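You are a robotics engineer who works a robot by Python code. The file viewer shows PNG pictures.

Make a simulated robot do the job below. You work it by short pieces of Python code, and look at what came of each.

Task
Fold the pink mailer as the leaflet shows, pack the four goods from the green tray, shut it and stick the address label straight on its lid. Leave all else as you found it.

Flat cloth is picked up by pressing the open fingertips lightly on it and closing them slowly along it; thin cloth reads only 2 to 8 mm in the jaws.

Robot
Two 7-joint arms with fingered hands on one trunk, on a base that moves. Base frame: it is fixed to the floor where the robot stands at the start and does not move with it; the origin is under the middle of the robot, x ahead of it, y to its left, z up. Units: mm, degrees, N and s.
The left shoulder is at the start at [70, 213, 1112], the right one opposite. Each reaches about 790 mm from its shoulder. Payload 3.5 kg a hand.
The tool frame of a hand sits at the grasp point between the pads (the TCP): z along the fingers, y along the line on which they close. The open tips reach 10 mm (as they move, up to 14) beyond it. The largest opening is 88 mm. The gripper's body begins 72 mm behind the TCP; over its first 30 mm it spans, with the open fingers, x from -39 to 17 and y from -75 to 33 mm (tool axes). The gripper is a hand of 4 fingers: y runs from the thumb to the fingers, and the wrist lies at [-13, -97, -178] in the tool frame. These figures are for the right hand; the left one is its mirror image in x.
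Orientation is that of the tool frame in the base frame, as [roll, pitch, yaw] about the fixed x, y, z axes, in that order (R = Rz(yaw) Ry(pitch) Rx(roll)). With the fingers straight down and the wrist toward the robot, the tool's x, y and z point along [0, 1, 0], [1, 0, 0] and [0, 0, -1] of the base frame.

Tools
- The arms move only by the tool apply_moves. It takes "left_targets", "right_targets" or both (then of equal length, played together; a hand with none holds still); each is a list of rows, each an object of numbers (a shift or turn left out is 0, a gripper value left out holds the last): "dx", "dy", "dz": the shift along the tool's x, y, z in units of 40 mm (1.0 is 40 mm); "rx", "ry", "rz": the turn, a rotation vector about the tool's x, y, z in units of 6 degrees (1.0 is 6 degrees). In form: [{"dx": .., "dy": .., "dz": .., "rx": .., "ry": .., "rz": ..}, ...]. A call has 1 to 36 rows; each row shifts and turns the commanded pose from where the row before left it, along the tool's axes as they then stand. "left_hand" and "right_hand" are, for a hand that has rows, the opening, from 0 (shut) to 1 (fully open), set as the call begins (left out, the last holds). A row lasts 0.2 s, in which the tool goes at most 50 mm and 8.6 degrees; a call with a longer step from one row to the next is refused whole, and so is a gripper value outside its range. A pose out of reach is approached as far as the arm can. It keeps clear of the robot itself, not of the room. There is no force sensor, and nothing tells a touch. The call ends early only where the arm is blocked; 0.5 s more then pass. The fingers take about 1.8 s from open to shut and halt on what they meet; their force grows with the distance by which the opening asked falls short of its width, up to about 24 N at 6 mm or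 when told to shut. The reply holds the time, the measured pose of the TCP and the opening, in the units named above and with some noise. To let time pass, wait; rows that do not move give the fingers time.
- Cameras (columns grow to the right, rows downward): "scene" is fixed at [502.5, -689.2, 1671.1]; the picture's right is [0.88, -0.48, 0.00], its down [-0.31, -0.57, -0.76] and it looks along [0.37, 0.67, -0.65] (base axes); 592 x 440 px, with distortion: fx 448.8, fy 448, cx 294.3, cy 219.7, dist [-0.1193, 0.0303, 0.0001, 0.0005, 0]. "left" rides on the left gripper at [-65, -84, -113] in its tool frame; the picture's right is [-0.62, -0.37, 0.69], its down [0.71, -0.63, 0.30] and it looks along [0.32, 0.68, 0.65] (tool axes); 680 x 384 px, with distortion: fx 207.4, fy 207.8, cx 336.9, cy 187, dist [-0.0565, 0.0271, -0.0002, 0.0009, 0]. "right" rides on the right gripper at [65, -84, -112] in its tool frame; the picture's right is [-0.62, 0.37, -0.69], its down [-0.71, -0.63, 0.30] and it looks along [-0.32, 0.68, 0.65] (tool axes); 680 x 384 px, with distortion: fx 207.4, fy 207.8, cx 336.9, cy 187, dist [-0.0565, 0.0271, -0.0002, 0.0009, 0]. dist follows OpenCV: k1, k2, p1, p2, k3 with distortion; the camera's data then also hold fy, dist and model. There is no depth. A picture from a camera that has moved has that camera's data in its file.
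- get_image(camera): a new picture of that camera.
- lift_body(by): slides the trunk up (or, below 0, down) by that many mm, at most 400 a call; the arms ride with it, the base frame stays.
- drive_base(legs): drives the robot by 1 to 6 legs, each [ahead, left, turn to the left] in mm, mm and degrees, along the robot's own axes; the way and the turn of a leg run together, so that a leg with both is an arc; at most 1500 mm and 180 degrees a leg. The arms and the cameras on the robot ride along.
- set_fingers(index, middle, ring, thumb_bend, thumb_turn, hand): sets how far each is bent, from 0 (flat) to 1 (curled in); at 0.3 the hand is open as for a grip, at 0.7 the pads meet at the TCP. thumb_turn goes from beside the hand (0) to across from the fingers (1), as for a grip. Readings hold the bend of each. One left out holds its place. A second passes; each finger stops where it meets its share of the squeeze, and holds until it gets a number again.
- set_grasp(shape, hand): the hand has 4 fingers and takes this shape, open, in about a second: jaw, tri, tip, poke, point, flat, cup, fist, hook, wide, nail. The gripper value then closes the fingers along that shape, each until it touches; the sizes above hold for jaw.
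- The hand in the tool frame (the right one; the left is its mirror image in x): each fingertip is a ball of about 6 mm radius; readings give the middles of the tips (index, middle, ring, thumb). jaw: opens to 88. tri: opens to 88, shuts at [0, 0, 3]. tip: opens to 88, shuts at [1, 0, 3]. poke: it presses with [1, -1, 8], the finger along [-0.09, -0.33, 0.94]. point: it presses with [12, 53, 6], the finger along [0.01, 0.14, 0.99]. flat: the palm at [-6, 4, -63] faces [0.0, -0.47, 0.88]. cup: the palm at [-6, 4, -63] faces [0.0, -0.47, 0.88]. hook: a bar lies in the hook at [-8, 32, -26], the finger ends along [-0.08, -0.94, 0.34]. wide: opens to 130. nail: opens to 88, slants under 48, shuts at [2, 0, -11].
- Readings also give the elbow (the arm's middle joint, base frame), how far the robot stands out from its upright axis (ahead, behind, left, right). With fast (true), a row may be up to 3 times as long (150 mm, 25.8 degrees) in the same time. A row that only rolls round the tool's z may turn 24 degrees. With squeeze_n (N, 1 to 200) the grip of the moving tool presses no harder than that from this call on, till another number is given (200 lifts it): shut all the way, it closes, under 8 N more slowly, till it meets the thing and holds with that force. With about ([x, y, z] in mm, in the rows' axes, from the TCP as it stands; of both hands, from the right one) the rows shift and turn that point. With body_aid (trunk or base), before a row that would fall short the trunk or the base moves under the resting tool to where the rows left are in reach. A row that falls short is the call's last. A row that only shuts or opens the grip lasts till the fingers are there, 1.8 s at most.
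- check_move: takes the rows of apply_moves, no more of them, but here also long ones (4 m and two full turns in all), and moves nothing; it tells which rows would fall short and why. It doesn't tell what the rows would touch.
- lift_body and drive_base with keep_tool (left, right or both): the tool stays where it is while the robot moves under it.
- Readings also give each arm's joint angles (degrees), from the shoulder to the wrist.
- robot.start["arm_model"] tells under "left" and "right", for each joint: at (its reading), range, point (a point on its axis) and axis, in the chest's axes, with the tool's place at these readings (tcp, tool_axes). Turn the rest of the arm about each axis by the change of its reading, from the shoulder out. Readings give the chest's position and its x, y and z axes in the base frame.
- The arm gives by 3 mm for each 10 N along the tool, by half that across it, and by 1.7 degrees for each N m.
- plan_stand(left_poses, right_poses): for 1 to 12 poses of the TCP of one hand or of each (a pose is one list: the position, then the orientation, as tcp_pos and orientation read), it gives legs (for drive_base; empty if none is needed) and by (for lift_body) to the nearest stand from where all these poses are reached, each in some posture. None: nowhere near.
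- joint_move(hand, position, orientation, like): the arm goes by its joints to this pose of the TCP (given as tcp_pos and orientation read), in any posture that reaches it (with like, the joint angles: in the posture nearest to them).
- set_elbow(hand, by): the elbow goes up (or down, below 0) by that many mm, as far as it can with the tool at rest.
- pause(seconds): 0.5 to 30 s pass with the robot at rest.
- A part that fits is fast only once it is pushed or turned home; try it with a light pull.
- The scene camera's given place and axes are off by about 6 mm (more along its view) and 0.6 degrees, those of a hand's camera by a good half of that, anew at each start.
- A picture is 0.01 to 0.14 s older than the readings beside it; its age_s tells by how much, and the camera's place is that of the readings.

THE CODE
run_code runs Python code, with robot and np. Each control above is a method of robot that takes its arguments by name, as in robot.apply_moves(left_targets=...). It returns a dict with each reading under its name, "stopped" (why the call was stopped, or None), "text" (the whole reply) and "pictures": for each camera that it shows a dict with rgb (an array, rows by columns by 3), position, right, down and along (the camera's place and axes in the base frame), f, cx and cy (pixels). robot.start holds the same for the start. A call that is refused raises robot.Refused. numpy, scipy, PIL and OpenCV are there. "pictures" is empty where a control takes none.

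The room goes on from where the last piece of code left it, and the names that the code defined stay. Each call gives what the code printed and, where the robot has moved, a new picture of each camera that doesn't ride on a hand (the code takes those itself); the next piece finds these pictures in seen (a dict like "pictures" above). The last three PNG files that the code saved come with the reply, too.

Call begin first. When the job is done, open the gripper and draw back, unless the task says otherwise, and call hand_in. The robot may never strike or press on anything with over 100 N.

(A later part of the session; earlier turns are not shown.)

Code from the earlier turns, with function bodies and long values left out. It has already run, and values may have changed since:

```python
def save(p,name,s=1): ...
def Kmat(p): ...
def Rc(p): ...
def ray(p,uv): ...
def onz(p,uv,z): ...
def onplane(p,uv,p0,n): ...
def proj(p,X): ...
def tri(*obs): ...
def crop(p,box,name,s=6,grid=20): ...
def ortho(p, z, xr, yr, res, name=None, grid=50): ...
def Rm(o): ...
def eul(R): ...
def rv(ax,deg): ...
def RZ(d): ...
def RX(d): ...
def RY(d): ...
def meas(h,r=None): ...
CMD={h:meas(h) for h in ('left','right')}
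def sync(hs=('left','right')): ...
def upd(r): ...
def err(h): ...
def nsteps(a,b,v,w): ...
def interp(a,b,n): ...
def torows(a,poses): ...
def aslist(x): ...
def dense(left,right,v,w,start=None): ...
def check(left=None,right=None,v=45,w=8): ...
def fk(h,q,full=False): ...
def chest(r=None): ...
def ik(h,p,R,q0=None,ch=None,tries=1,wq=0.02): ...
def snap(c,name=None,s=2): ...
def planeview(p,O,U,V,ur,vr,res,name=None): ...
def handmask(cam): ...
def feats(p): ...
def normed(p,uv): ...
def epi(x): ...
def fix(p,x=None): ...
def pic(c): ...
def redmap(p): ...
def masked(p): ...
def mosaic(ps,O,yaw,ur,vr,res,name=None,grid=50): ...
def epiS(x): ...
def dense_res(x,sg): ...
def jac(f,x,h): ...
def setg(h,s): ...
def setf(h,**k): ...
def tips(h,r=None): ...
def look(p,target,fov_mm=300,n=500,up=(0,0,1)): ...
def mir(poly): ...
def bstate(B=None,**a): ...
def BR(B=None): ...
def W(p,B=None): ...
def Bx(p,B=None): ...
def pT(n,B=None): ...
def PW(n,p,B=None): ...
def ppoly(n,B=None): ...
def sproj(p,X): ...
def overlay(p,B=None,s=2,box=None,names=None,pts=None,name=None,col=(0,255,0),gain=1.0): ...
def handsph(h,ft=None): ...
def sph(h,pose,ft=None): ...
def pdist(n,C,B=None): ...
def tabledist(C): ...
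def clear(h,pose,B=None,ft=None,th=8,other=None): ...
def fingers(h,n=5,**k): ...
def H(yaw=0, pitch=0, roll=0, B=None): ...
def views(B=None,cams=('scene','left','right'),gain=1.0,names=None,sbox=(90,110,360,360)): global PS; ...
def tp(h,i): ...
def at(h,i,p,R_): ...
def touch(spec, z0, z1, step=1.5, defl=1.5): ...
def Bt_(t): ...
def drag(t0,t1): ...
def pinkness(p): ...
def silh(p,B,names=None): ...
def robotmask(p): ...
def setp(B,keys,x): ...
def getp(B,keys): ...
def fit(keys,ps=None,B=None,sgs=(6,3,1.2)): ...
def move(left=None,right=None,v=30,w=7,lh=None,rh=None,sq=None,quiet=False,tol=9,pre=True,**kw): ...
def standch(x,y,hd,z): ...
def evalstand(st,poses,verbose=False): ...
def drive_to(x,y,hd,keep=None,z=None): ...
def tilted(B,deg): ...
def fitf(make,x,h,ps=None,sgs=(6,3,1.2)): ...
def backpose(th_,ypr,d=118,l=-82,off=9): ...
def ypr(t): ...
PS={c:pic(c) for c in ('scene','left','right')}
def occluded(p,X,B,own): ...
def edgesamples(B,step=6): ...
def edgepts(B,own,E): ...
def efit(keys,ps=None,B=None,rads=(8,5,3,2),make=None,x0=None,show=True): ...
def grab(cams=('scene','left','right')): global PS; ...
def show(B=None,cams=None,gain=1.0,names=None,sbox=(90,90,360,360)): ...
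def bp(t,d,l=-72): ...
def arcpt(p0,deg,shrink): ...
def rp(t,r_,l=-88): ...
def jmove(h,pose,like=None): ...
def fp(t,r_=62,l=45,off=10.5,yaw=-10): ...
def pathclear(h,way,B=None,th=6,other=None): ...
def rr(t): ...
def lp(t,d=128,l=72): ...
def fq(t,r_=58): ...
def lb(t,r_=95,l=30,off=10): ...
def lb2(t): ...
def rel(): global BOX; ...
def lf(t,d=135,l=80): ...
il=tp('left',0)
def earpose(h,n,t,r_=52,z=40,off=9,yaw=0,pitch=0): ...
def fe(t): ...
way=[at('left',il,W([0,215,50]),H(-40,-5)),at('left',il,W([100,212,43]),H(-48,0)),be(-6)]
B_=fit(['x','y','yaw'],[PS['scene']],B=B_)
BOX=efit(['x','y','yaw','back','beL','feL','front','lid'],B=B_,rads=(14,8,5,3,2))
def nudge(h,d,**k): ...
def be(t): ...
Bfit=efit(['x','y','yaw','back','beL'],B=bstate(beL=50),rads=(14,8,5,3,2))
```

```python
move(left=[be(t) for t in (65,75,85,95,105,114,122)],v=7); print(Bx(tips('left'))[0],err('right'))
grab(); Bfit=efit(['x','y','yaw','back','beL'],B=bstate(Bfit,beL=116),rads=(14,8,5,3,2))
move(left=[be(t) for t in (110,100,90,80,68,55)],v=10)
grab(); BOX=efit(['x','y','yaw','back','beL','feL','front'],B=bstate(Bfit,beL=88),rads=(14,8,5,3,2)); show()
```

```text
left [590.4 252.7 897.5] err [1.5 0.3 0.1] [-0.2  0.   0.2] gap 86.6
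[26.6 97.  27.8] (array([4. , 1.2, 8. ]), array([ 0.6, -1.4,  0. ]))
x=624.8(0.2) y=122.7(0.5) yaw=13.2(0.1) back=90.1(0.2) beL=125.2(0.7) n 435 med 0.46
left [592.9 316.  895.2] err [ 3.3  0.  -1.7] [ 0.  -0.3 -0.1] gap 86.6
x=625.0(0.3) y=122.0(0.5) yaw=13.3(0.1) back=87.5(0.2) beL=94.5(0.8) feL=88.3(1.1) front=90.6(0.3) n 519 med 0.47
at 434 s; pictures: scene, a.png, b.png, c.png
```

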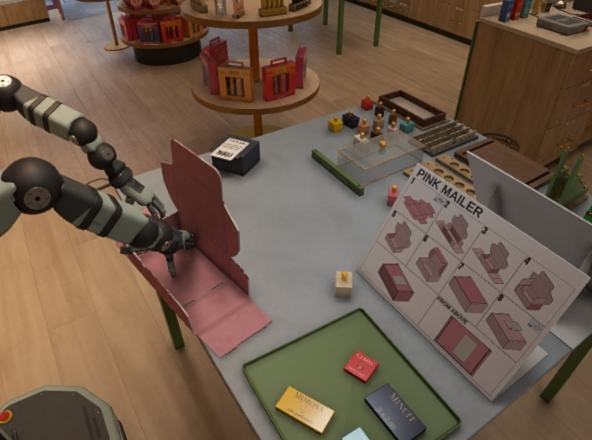

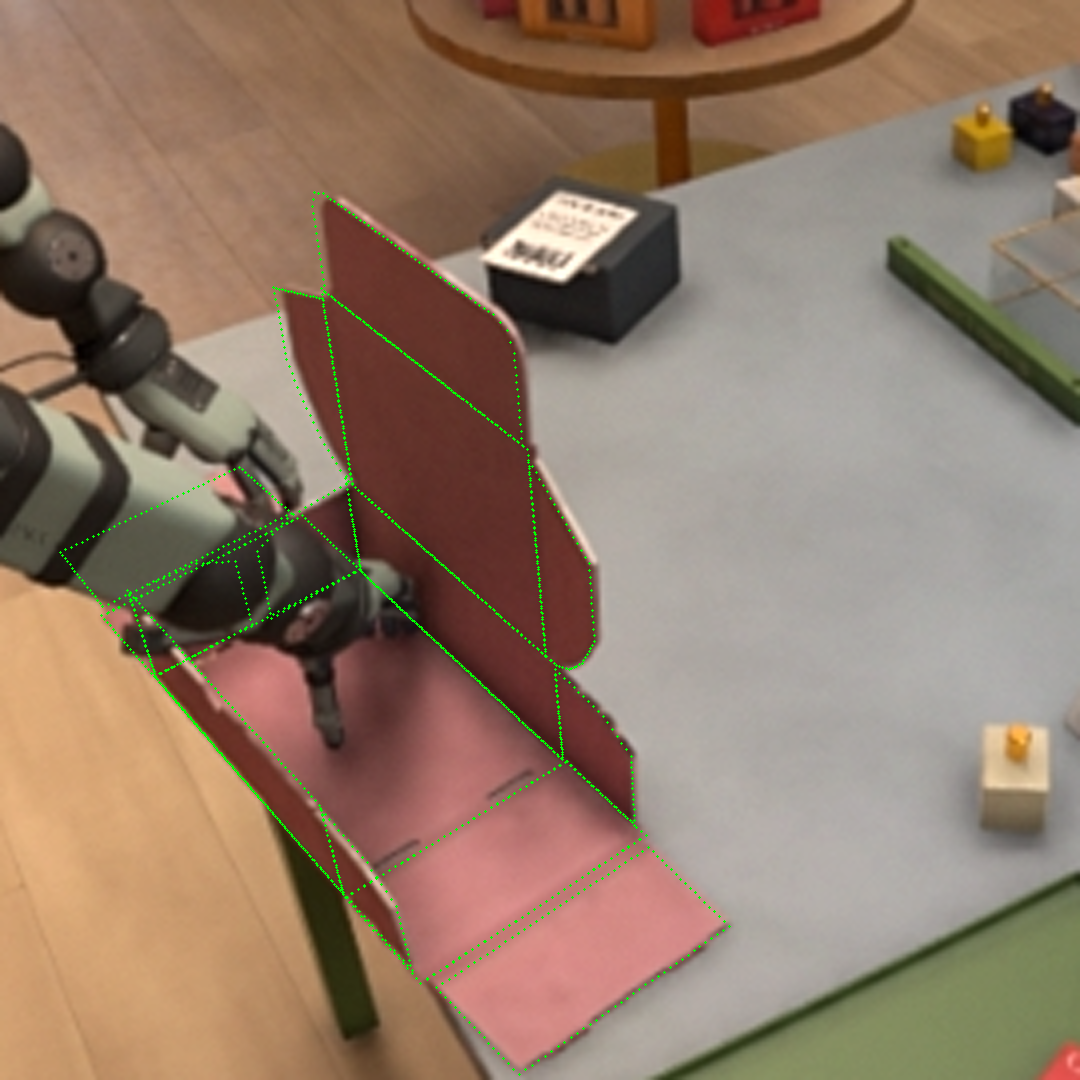

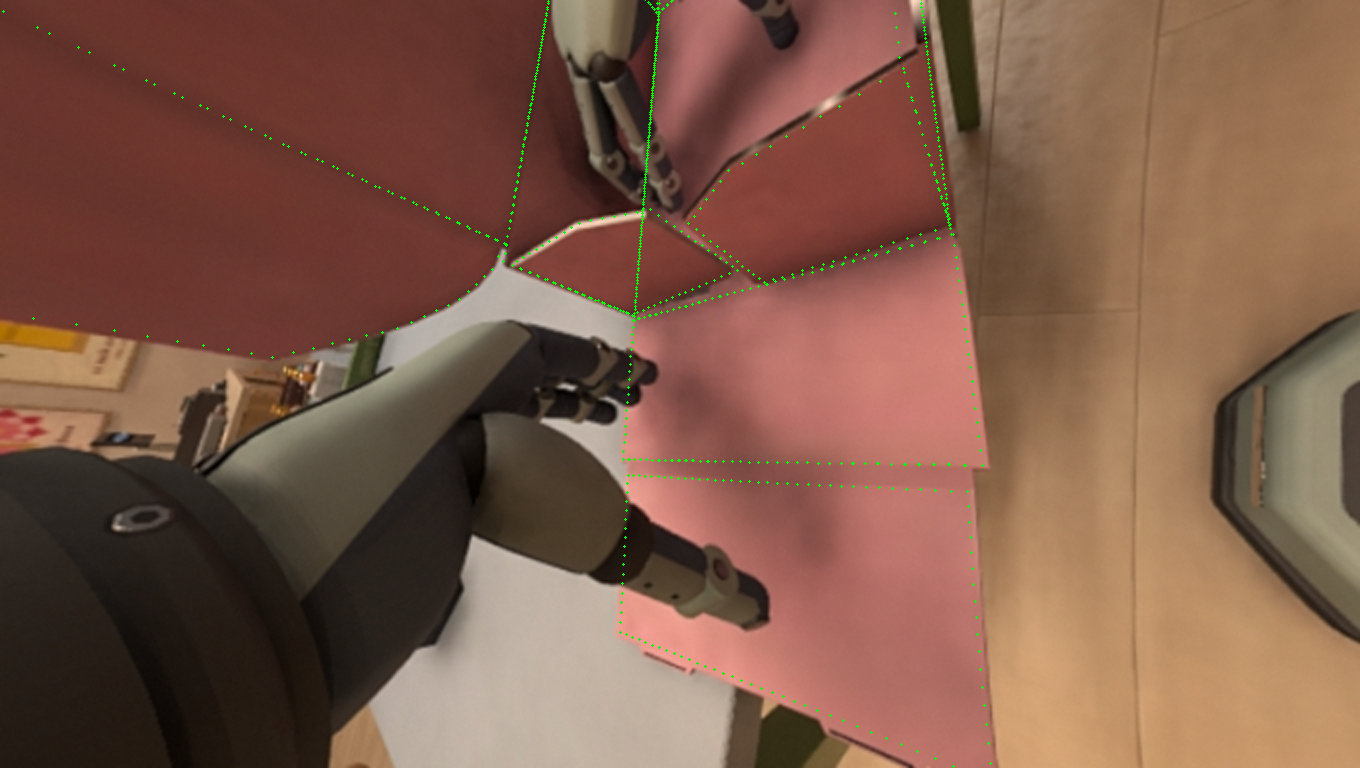

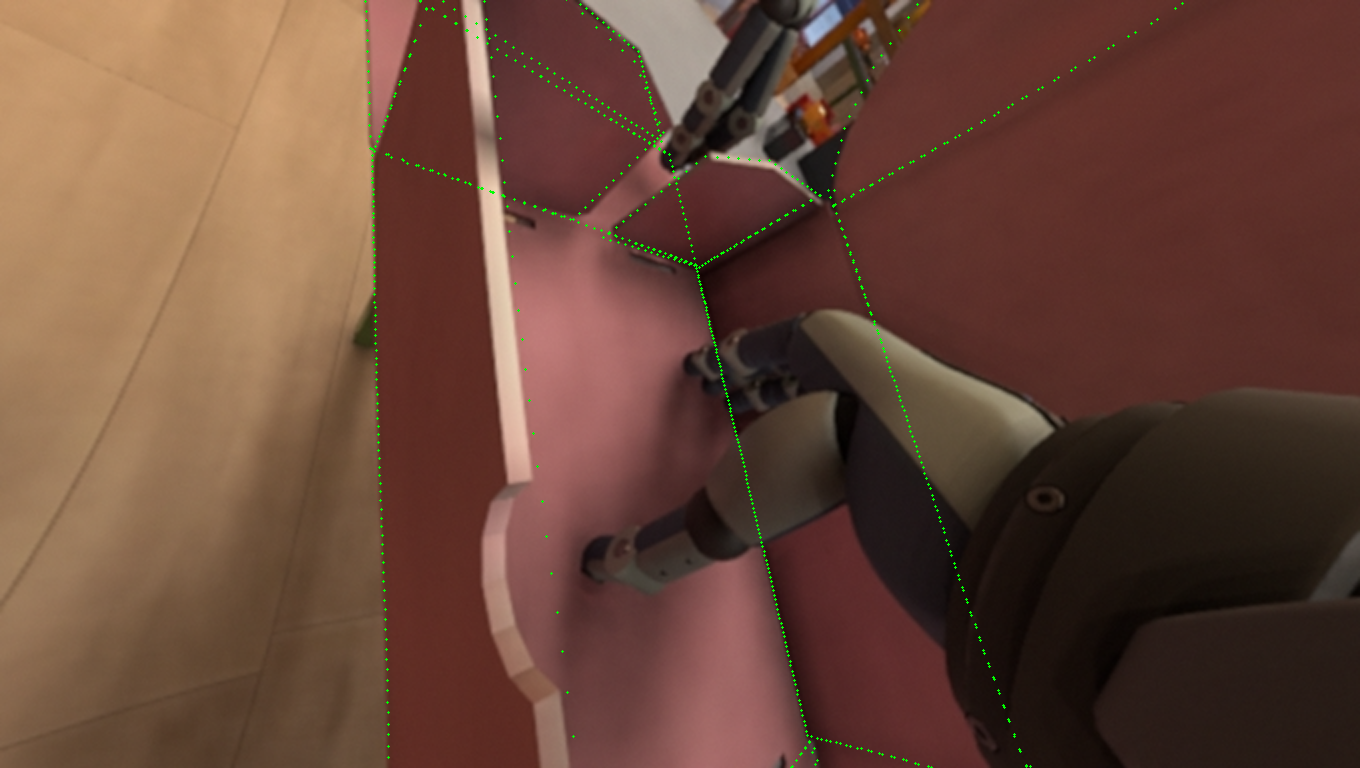

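```python
p0=Bx(CMD['right'][0]); R0_=CMD['right'][1]
wl=[at('left',il,W([20,200,60]),H(-45,-8)),at('left',il,W([-20,260,150]),H(-45,0))]
wr=[(W(p0+[-4,0,14]),R0_),(W(p0+[-14,-5,110]),R0_),(W([-77,-45,115]),H(0,0)),(W([-77,-45,48]),H(0,0))]
print(pathclear('left',wl),pathclear('right',wr))
move(left=wl,v=25); move(right=wr,v=22,rh=0.6,tol=12)
def grip(h,val,sq=None,n=1):
    kw={h+'_targets':[{}]*n,h+'_hand':val}
    if sq is not None: kw['squeeze_n']=sq
    r=upd(robot.apply_moves(**kw)); print(h,'gap',r[h+'_finger_gap'],r[h+'_fingertips']); return r
grip('right',0,14); print(err('right'))
grab(); Bfit=efit(['x','y','yaw','front']); show(Bfit,('scene','right'))
```

```text
{} {'base': ('middle', -1.1, 0.0), 'table': ('middle', 0.7, 0.0)}
left [ 507.3  402.2 1012.7] err [ 1.   1.2 -0.7] [ 0.2 -0.   0.2] gap 86.6
right [559.9  60.5 908. ] err [-0.5 -0.  -1.5] [-0.1  0.1  0.1] gap 53.1
right gap 0.1 [[3.2, 0.8, 2.2], [-9.2, 1.9, 3.3], [-24.0, 0.6, 0.9], [0.0, -9.4, 2.4]]
(array([-0.5, -0.1, -1.8]), array([-0.1,  0.1,  0.1]))
x=624.9(0.3) y=119.7(0.4) yaw=12.5(0.1) front=88.6(0.6) n 794 med 0.47
at 446 s; pictures: scene, a.png, b.png
```

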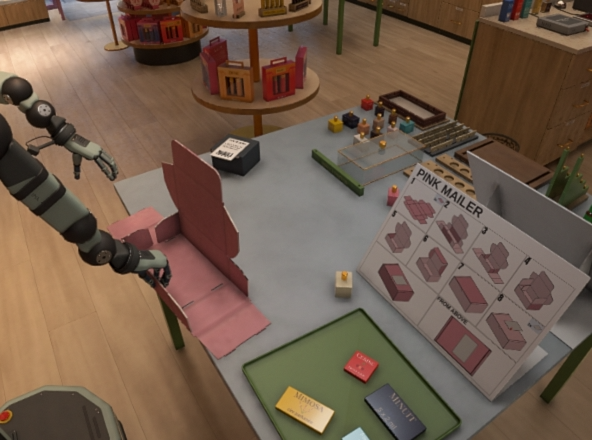

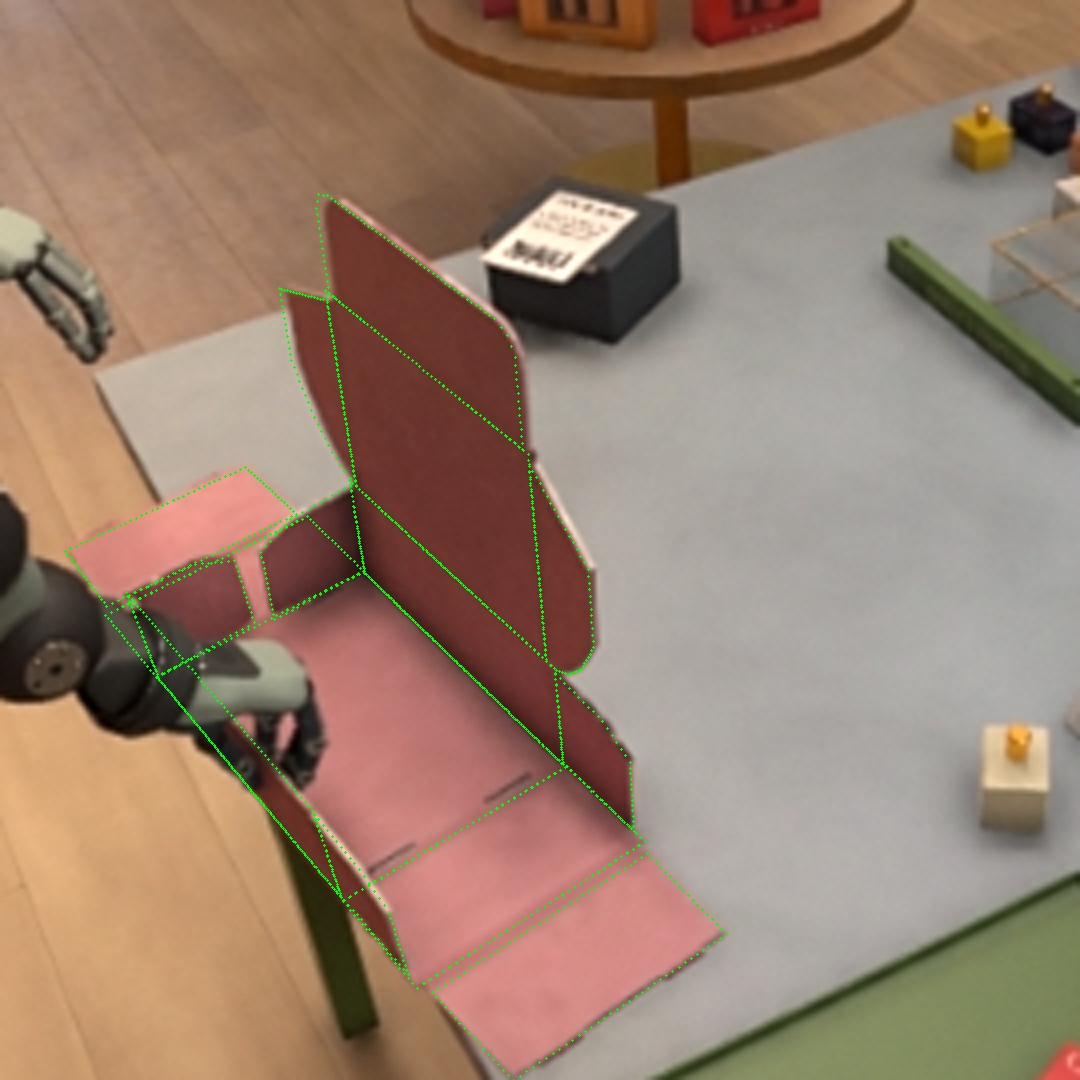

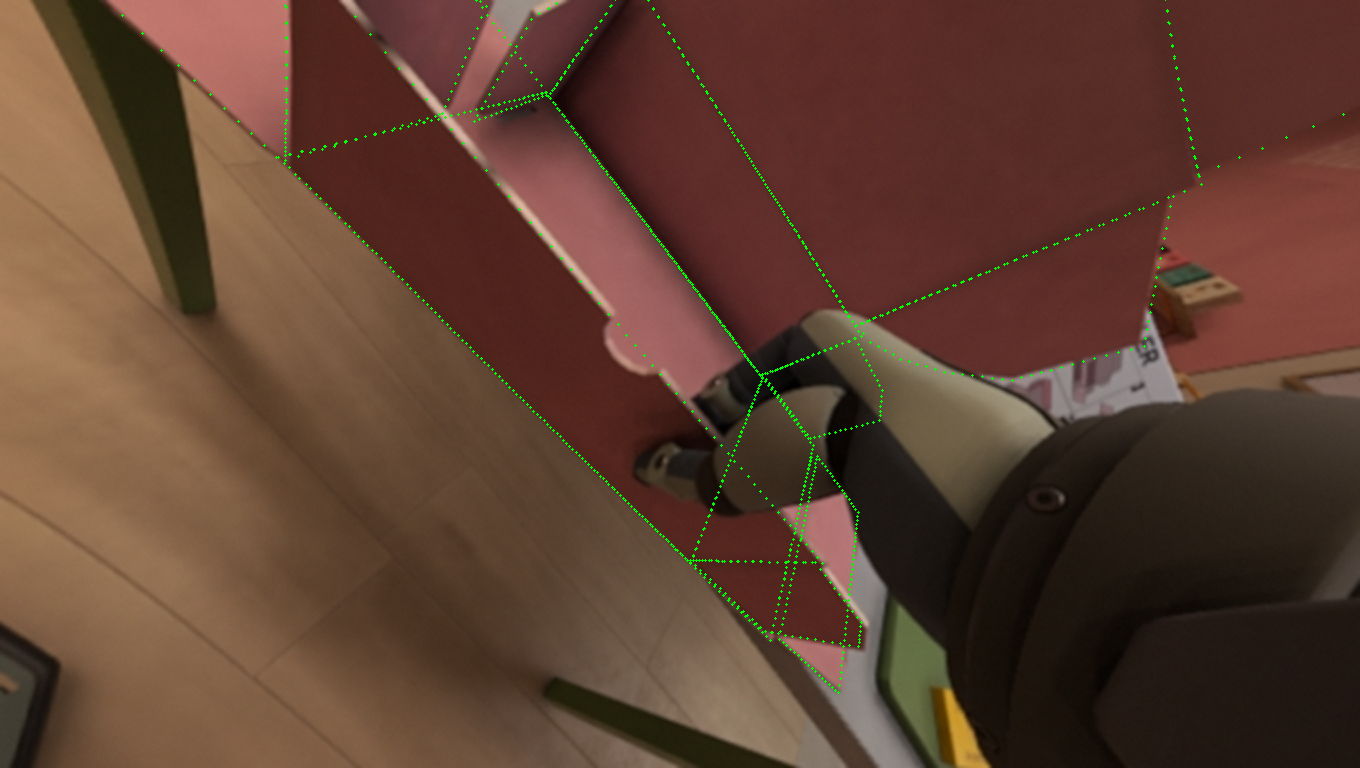

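```python
def carry(hs,B0_,x,y,yaw,v=10,dz=0,n=4):
    way={h:[] for h in hs}
    for t in np.linspace(0,1,n+1)[1:]:
        O=B0_['O']+(np.array([x,y,B0_['O'][2]])-B0_['O'])*t; T=RZ((yaw-B0_['yaw'])*t)
        for h in hs: way[h].append((O+T@(CMD[h][0]-B0_['O'])+[0,0,dz*min(1,t*n)],T@CMD[h][1]))
    move(**way,v=v,w=2.5); B=bstate(B0_);B['O']=np.array([x,y,B0_['O'][2]],float);B['yaw']=yaw; return B
BOX=carry(['right'],Bfit,627,170,3.7,dz=2)
grab(); BOX=efit(['x','y','yaw','front','back'],rads=(14,8,5,3,2))
grip('right',.5); 
move(right=[(CMD['right'][0]+[0,0,75],CMD['right'][1]),(W([-120,-180,125]),H(0,0))],v=20,rh=1)
grab(); BOX=efit(['x','y','yaw','front','back','lid','duR','beL','feL'],rads=(10,8,5,3,2)); show()
```

```text
right [554.5 121.9 910.2] err [ 0.3  0.5 -1.3] [-0.2  0.3  0.2] gap 0.1
x=629.7(0.4) y=162.6(0.4) yaw=-0.8(0.1) front=91.1(0.7) back=86.9(0.2) n 831 med 0.53
right gap 43.4 [[5.3, 26.9, 2.9], [-9.3, 27.8, 3.3], [-23.7, 28.0, -0.3], [0.4, -29.1, 2.0]]
right [507.3 -15.2 985.6] err [ 0.1  0.5 -0.9] [ 0.2 -0.1 -0.1] gap 81.7
x=627.4(0.4) y=164.2(0.4) yaw=-0.4(0.1) front=87.0(0.4) back=86.1(0.9) lid=2.2(1.2) duR=10.6(1.4) beL=96.1(1.5) feL=87.0(1.3) n 900 med 0.28
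at 454 s; pictures: scene, a.png, b.png, c.png
```

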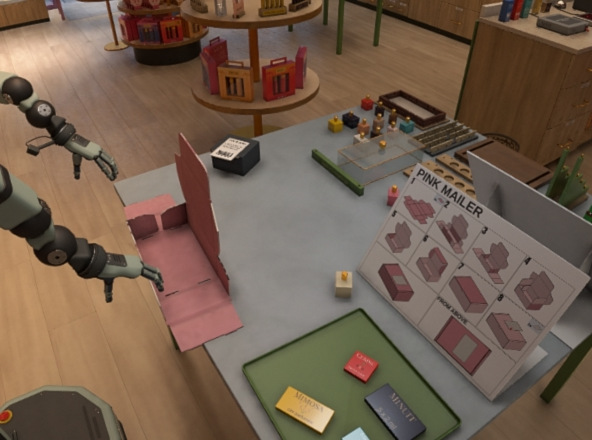

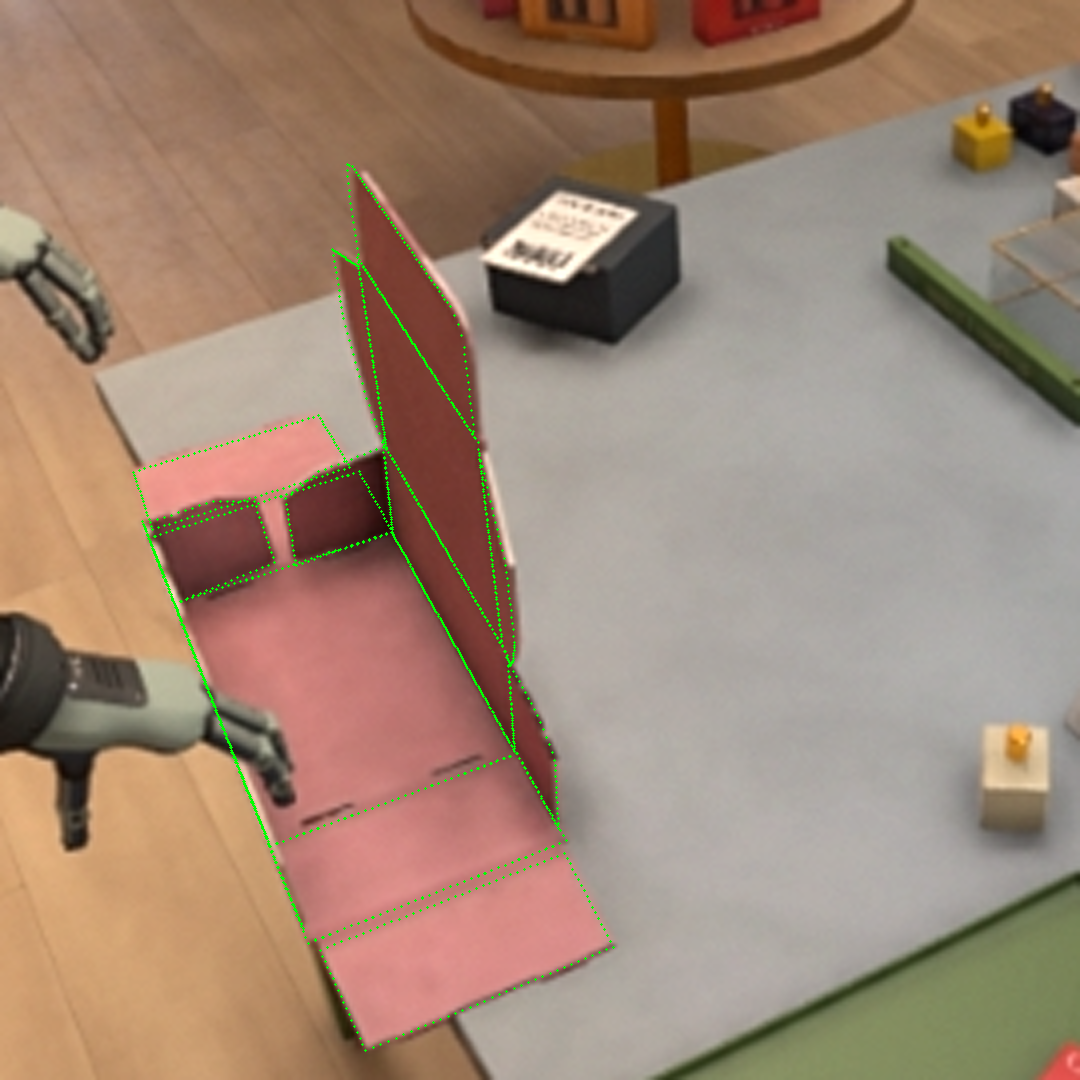

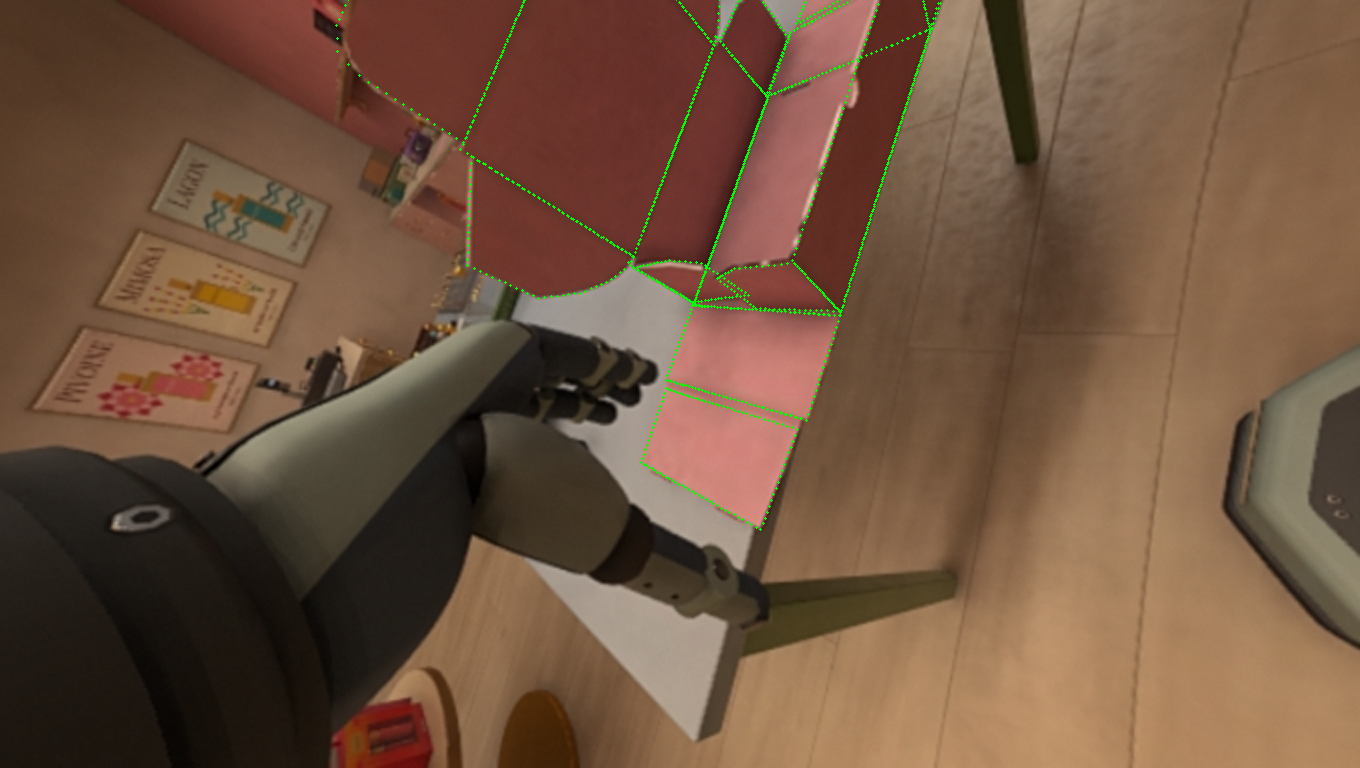

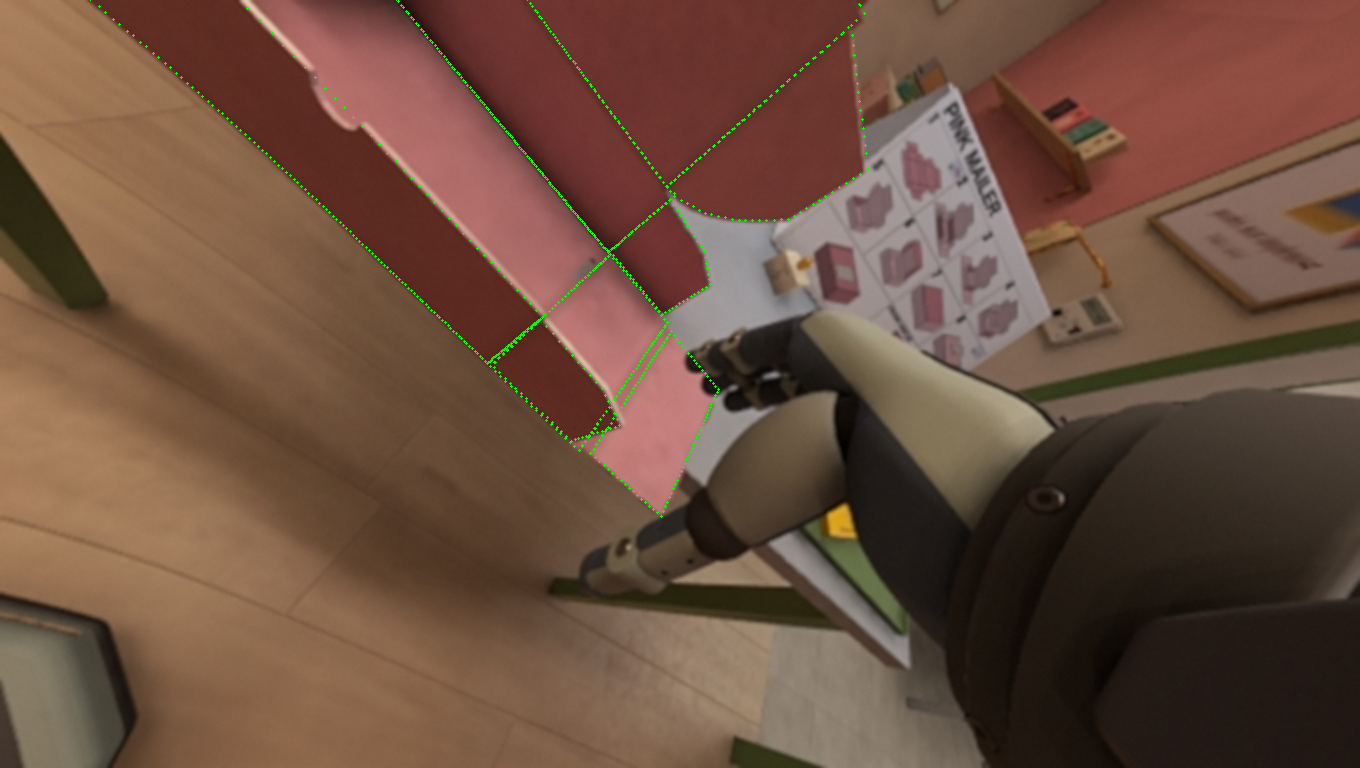

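```python
BOX['a']['lid']=0;BOX['a']['back']=87.5
hold=(W([18,0,1]),H(-48,0)); wl=[(W([0,30,120]),H(-48,0)),(W([14,0,100]),H(-48,0)),(W([18,0,16]),H(-48,0))]
print(pathclear('left',wl,th=8,other=(meas('right'),None)))
def fe(t): return earpose('right','feR',t,r_=54,z=32,yaw=0,pitch=-10,off=10)[0]
for t in (0,60,118): print(clear('right',fe(t),bstate(feR=t),other=(hold,None)))
move(left=wl,v=22); move(left=hold,v=4,tol=13); print(Bx(tips('left')))
way=[at('right',0,W([-108,-170,100]),H(0,-10)),fe(-18)]
print(pathclear('right',way,other=(meas('left'),None)))
move(right=way,v=20)
move(right=[fe(t) for t in range(-8,53,10)],v=8); print(Bx(tips('right'))[0],err('left'))
grab(); Bfit=efit(['x','y','yaw','front','feR'],B=bstate(feR=50),rads=(14,8,5,3,2)); show(Bfit)
```

```text
{'lid': ('ring1', 4.8, 0.8947368421052632), 'back': ('ring1', 2.1, 0.9736842105263158), 'base': ('middle', 6.4, 0.9736842105263158)}
{'feR': ('index1', -3.2)}
{'feR': ('index1', -3.0)}
{'feR': ('index1', 0.1)}
left [647.5 165.3 874.2] err [ 2.1  1.2 -3.3] [0.  0.  0.2] gap 86.6
left [648.8 164.8 870.4] err [3.4 0.7 7.9] [-0.8 -1.2  0.3] gap 85.4
[[ 50.8 -38.7   8.6]
 [ 61.6 -29.1   7.5]
 [ 71.5 -20.7   9.3]
 [-13.1  38.6   7.5]]
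{}
right [472.  -4. 901.] err [-1.   1.  -1.4] [ 0.1 -0.1 -0.1] gap 81.7
right [534.9   2.5 907.1] err [-0.7  0.9  1.4] [ 0.1 -0.2 -0.1] gap 79.8
[ -41.7 -157.1   34.6] (array([ 2.9, -1. ,  8.8]), array([-0.7, -1.2,  0.3]))
x=631.2(0.5) y=162.8(0.5) yaw=-0.2(0.2) front=91.1(0.4) feR=44.8(0.6) n 558 med 0.5
at 472 s; pictures: scene, a.png, b.png, c.png
```

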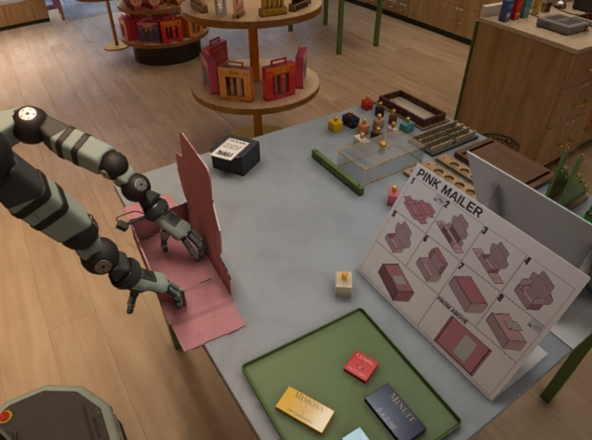

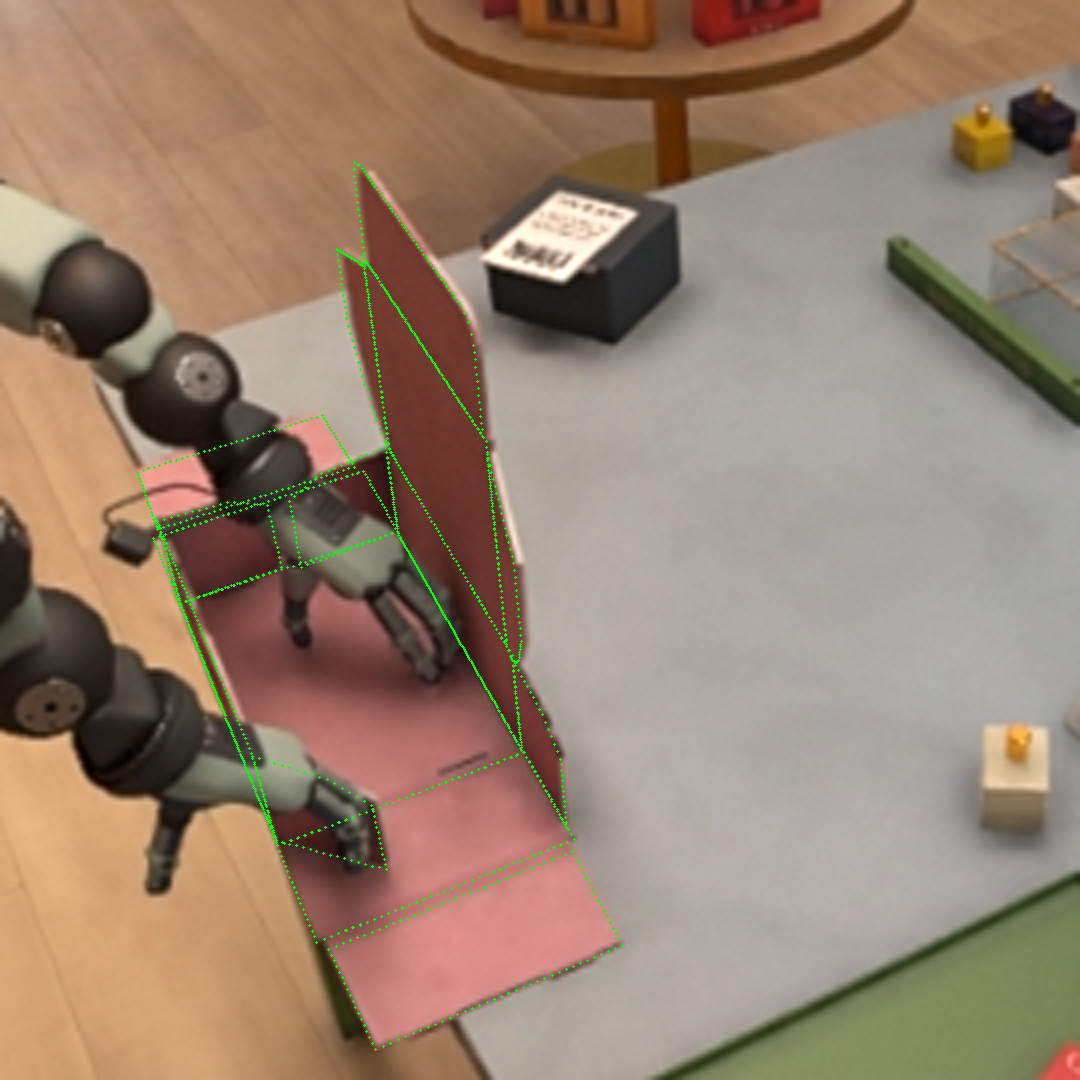

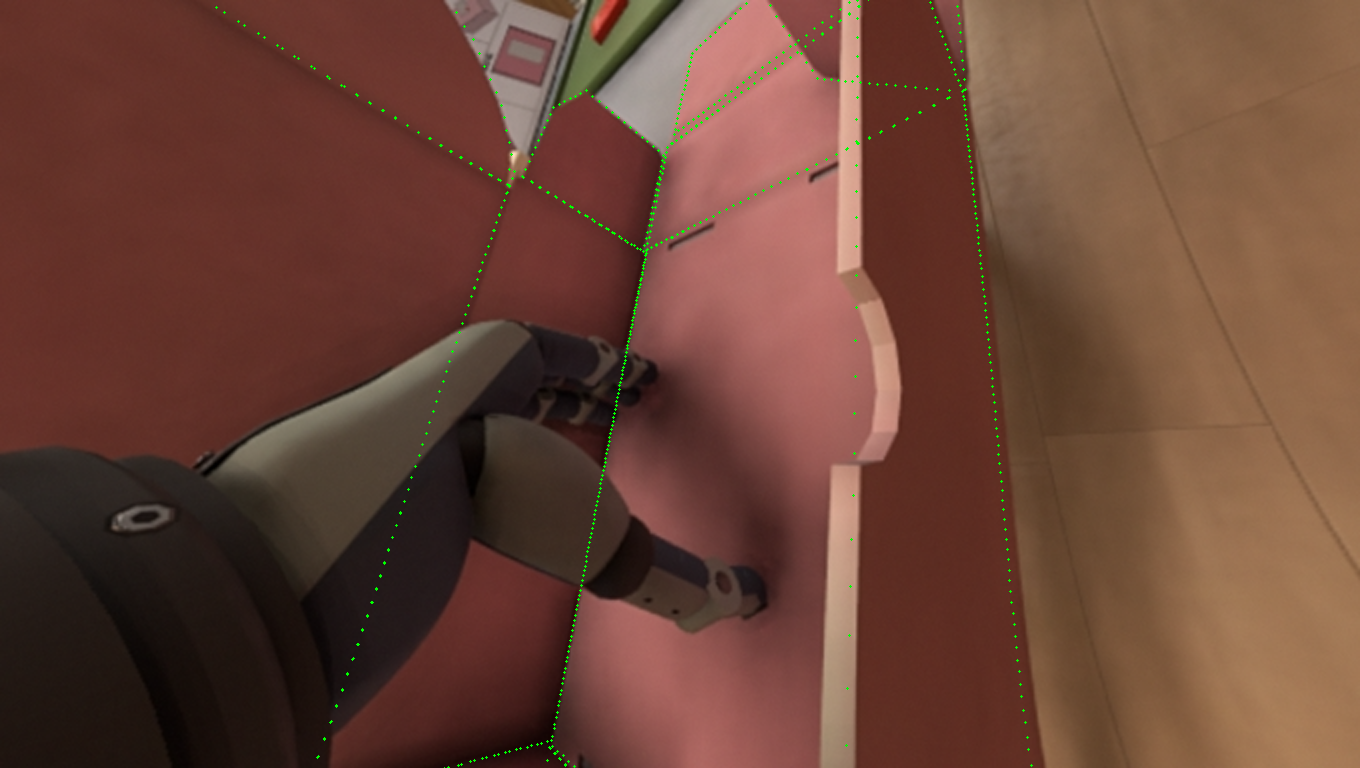

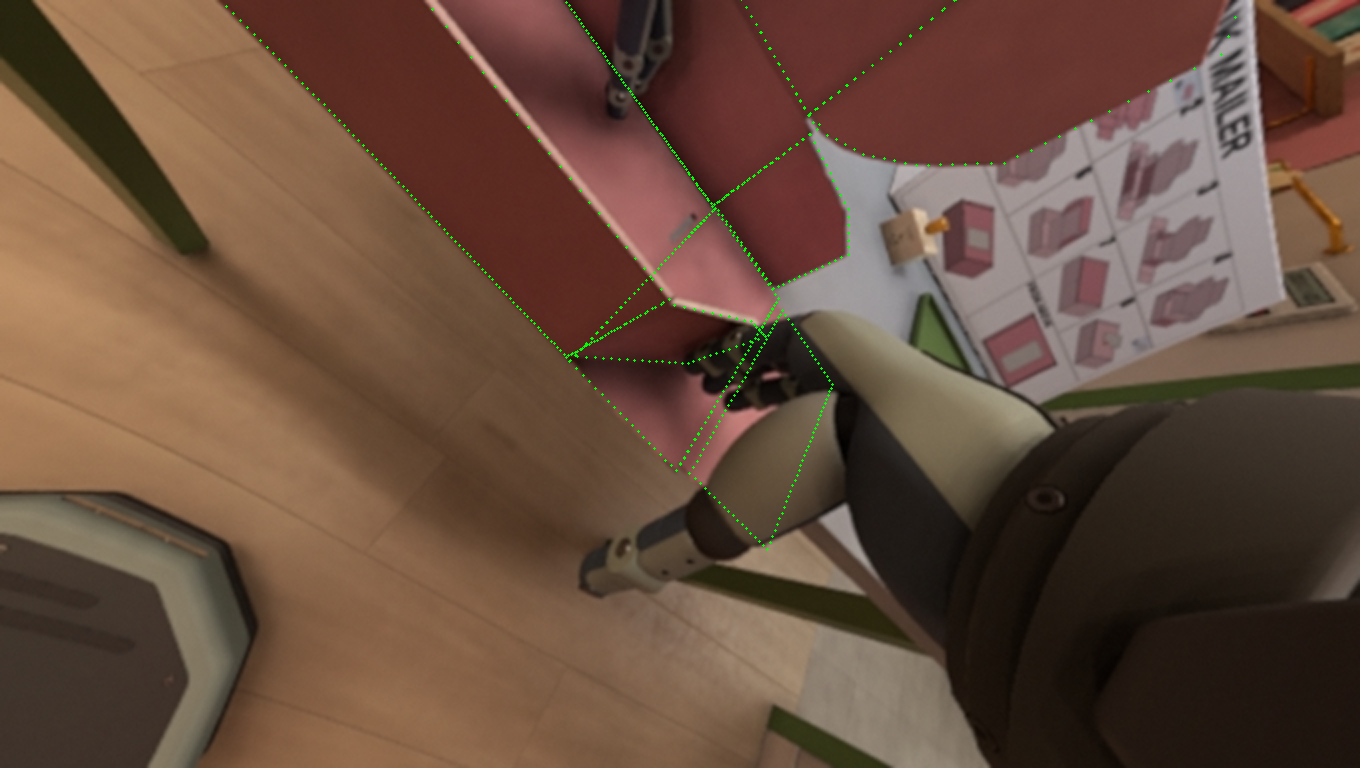

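```python
BOX=bstate(Bfit,front=90)
move(right=[fe(t) for t in (62,72,82,92,102,110,116)],v=8); print(Bx(tips('right'))[0],err('left'))
grab(); Bfit=efit(['x','y','yaw','front','feR'],B=bstate(feR=114),rads=(14,8,5,3,2))
if Bfit['a']['feR']<113: move(right=fe(116+116-Bfit['a']['feR']),v=5)
move(right=[fe(t) for t in (105,95,85,75,62,50)],v=10)
grab(); BOX=efit(['x','y','yaw','front','feR','back'],B=bstate(Bfit,feR=87),rads=(14,8,5,3,2)); show()
def be(t): return earpose('right','beR',t,r_=np.interp(t,[0,70],[58,54]),z=28,yaw=np.interp(t,[0,70],[60,45]),pitch=np.interp(t,[0,50],[2,-8]),off=np.interp(t,[0,60],[14,10]))[0]
way=[at('right',0,W([0,-215,40]),H(40,-5)),at('right',0,W([100,-212,30]),H(58,2)),be(-8)]
print(pathclear('right',way,other=(meas('left'),None)))
for t in (0,30,60,90,118): print(t,clear('right',be(t),bstate(beR=t),other=(meas('left'),None)))
print(check(right=way+[be(30),be(60),be(118)]))
```

```text
right [557.6  56.1 902.8] err [ 0.5  0.2 -1.9] [ 0.2 -0.2 -0. ] gap 81.0
[ -26.6 -101.8   29.7] (array([2.2, 0.2, 9.4]), array([-0.7, -1.2,  0.3]))
x=631.9(0.6) y=164.4(0.7) yaw=-0.3(0.2) front=92.3(0.5) feR=120.8(1.0) n 498 med 0.5
right [543.2  -0.4 905.6] err [1.2 0.5 0.3] [ 0.1 -0.2  0.1] gap 80.9
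x=631.6(0.5) y=163.4(0.4) yaw=-0.1(0.1) front=91.4(0.4) feR=90.2(0.6) back=87.7(0.2) n 564 med 0.47
{'beR': ('index1', 4.6, 0.9629629629629629)}
0 {'beR': ('index1', -2.8)}
30 {'beR': ('index1', -1.6)}
60 {'beR': ('index1', -2.4)}
90 {'beR': ('index1', -1.0)}
118 {'beR': ('index1', 0.5)}
every row is in reach
right fingertips at the last pose, as now bent (base frame): [[659.0, 65.0, 891.0], [670.0, 56.0, 891.0], [680.0, 47.0, 893.0], [594.0, -7.0, 906.0]]
at 487 s; pictures: scene, a.png, b.png, c.png
```

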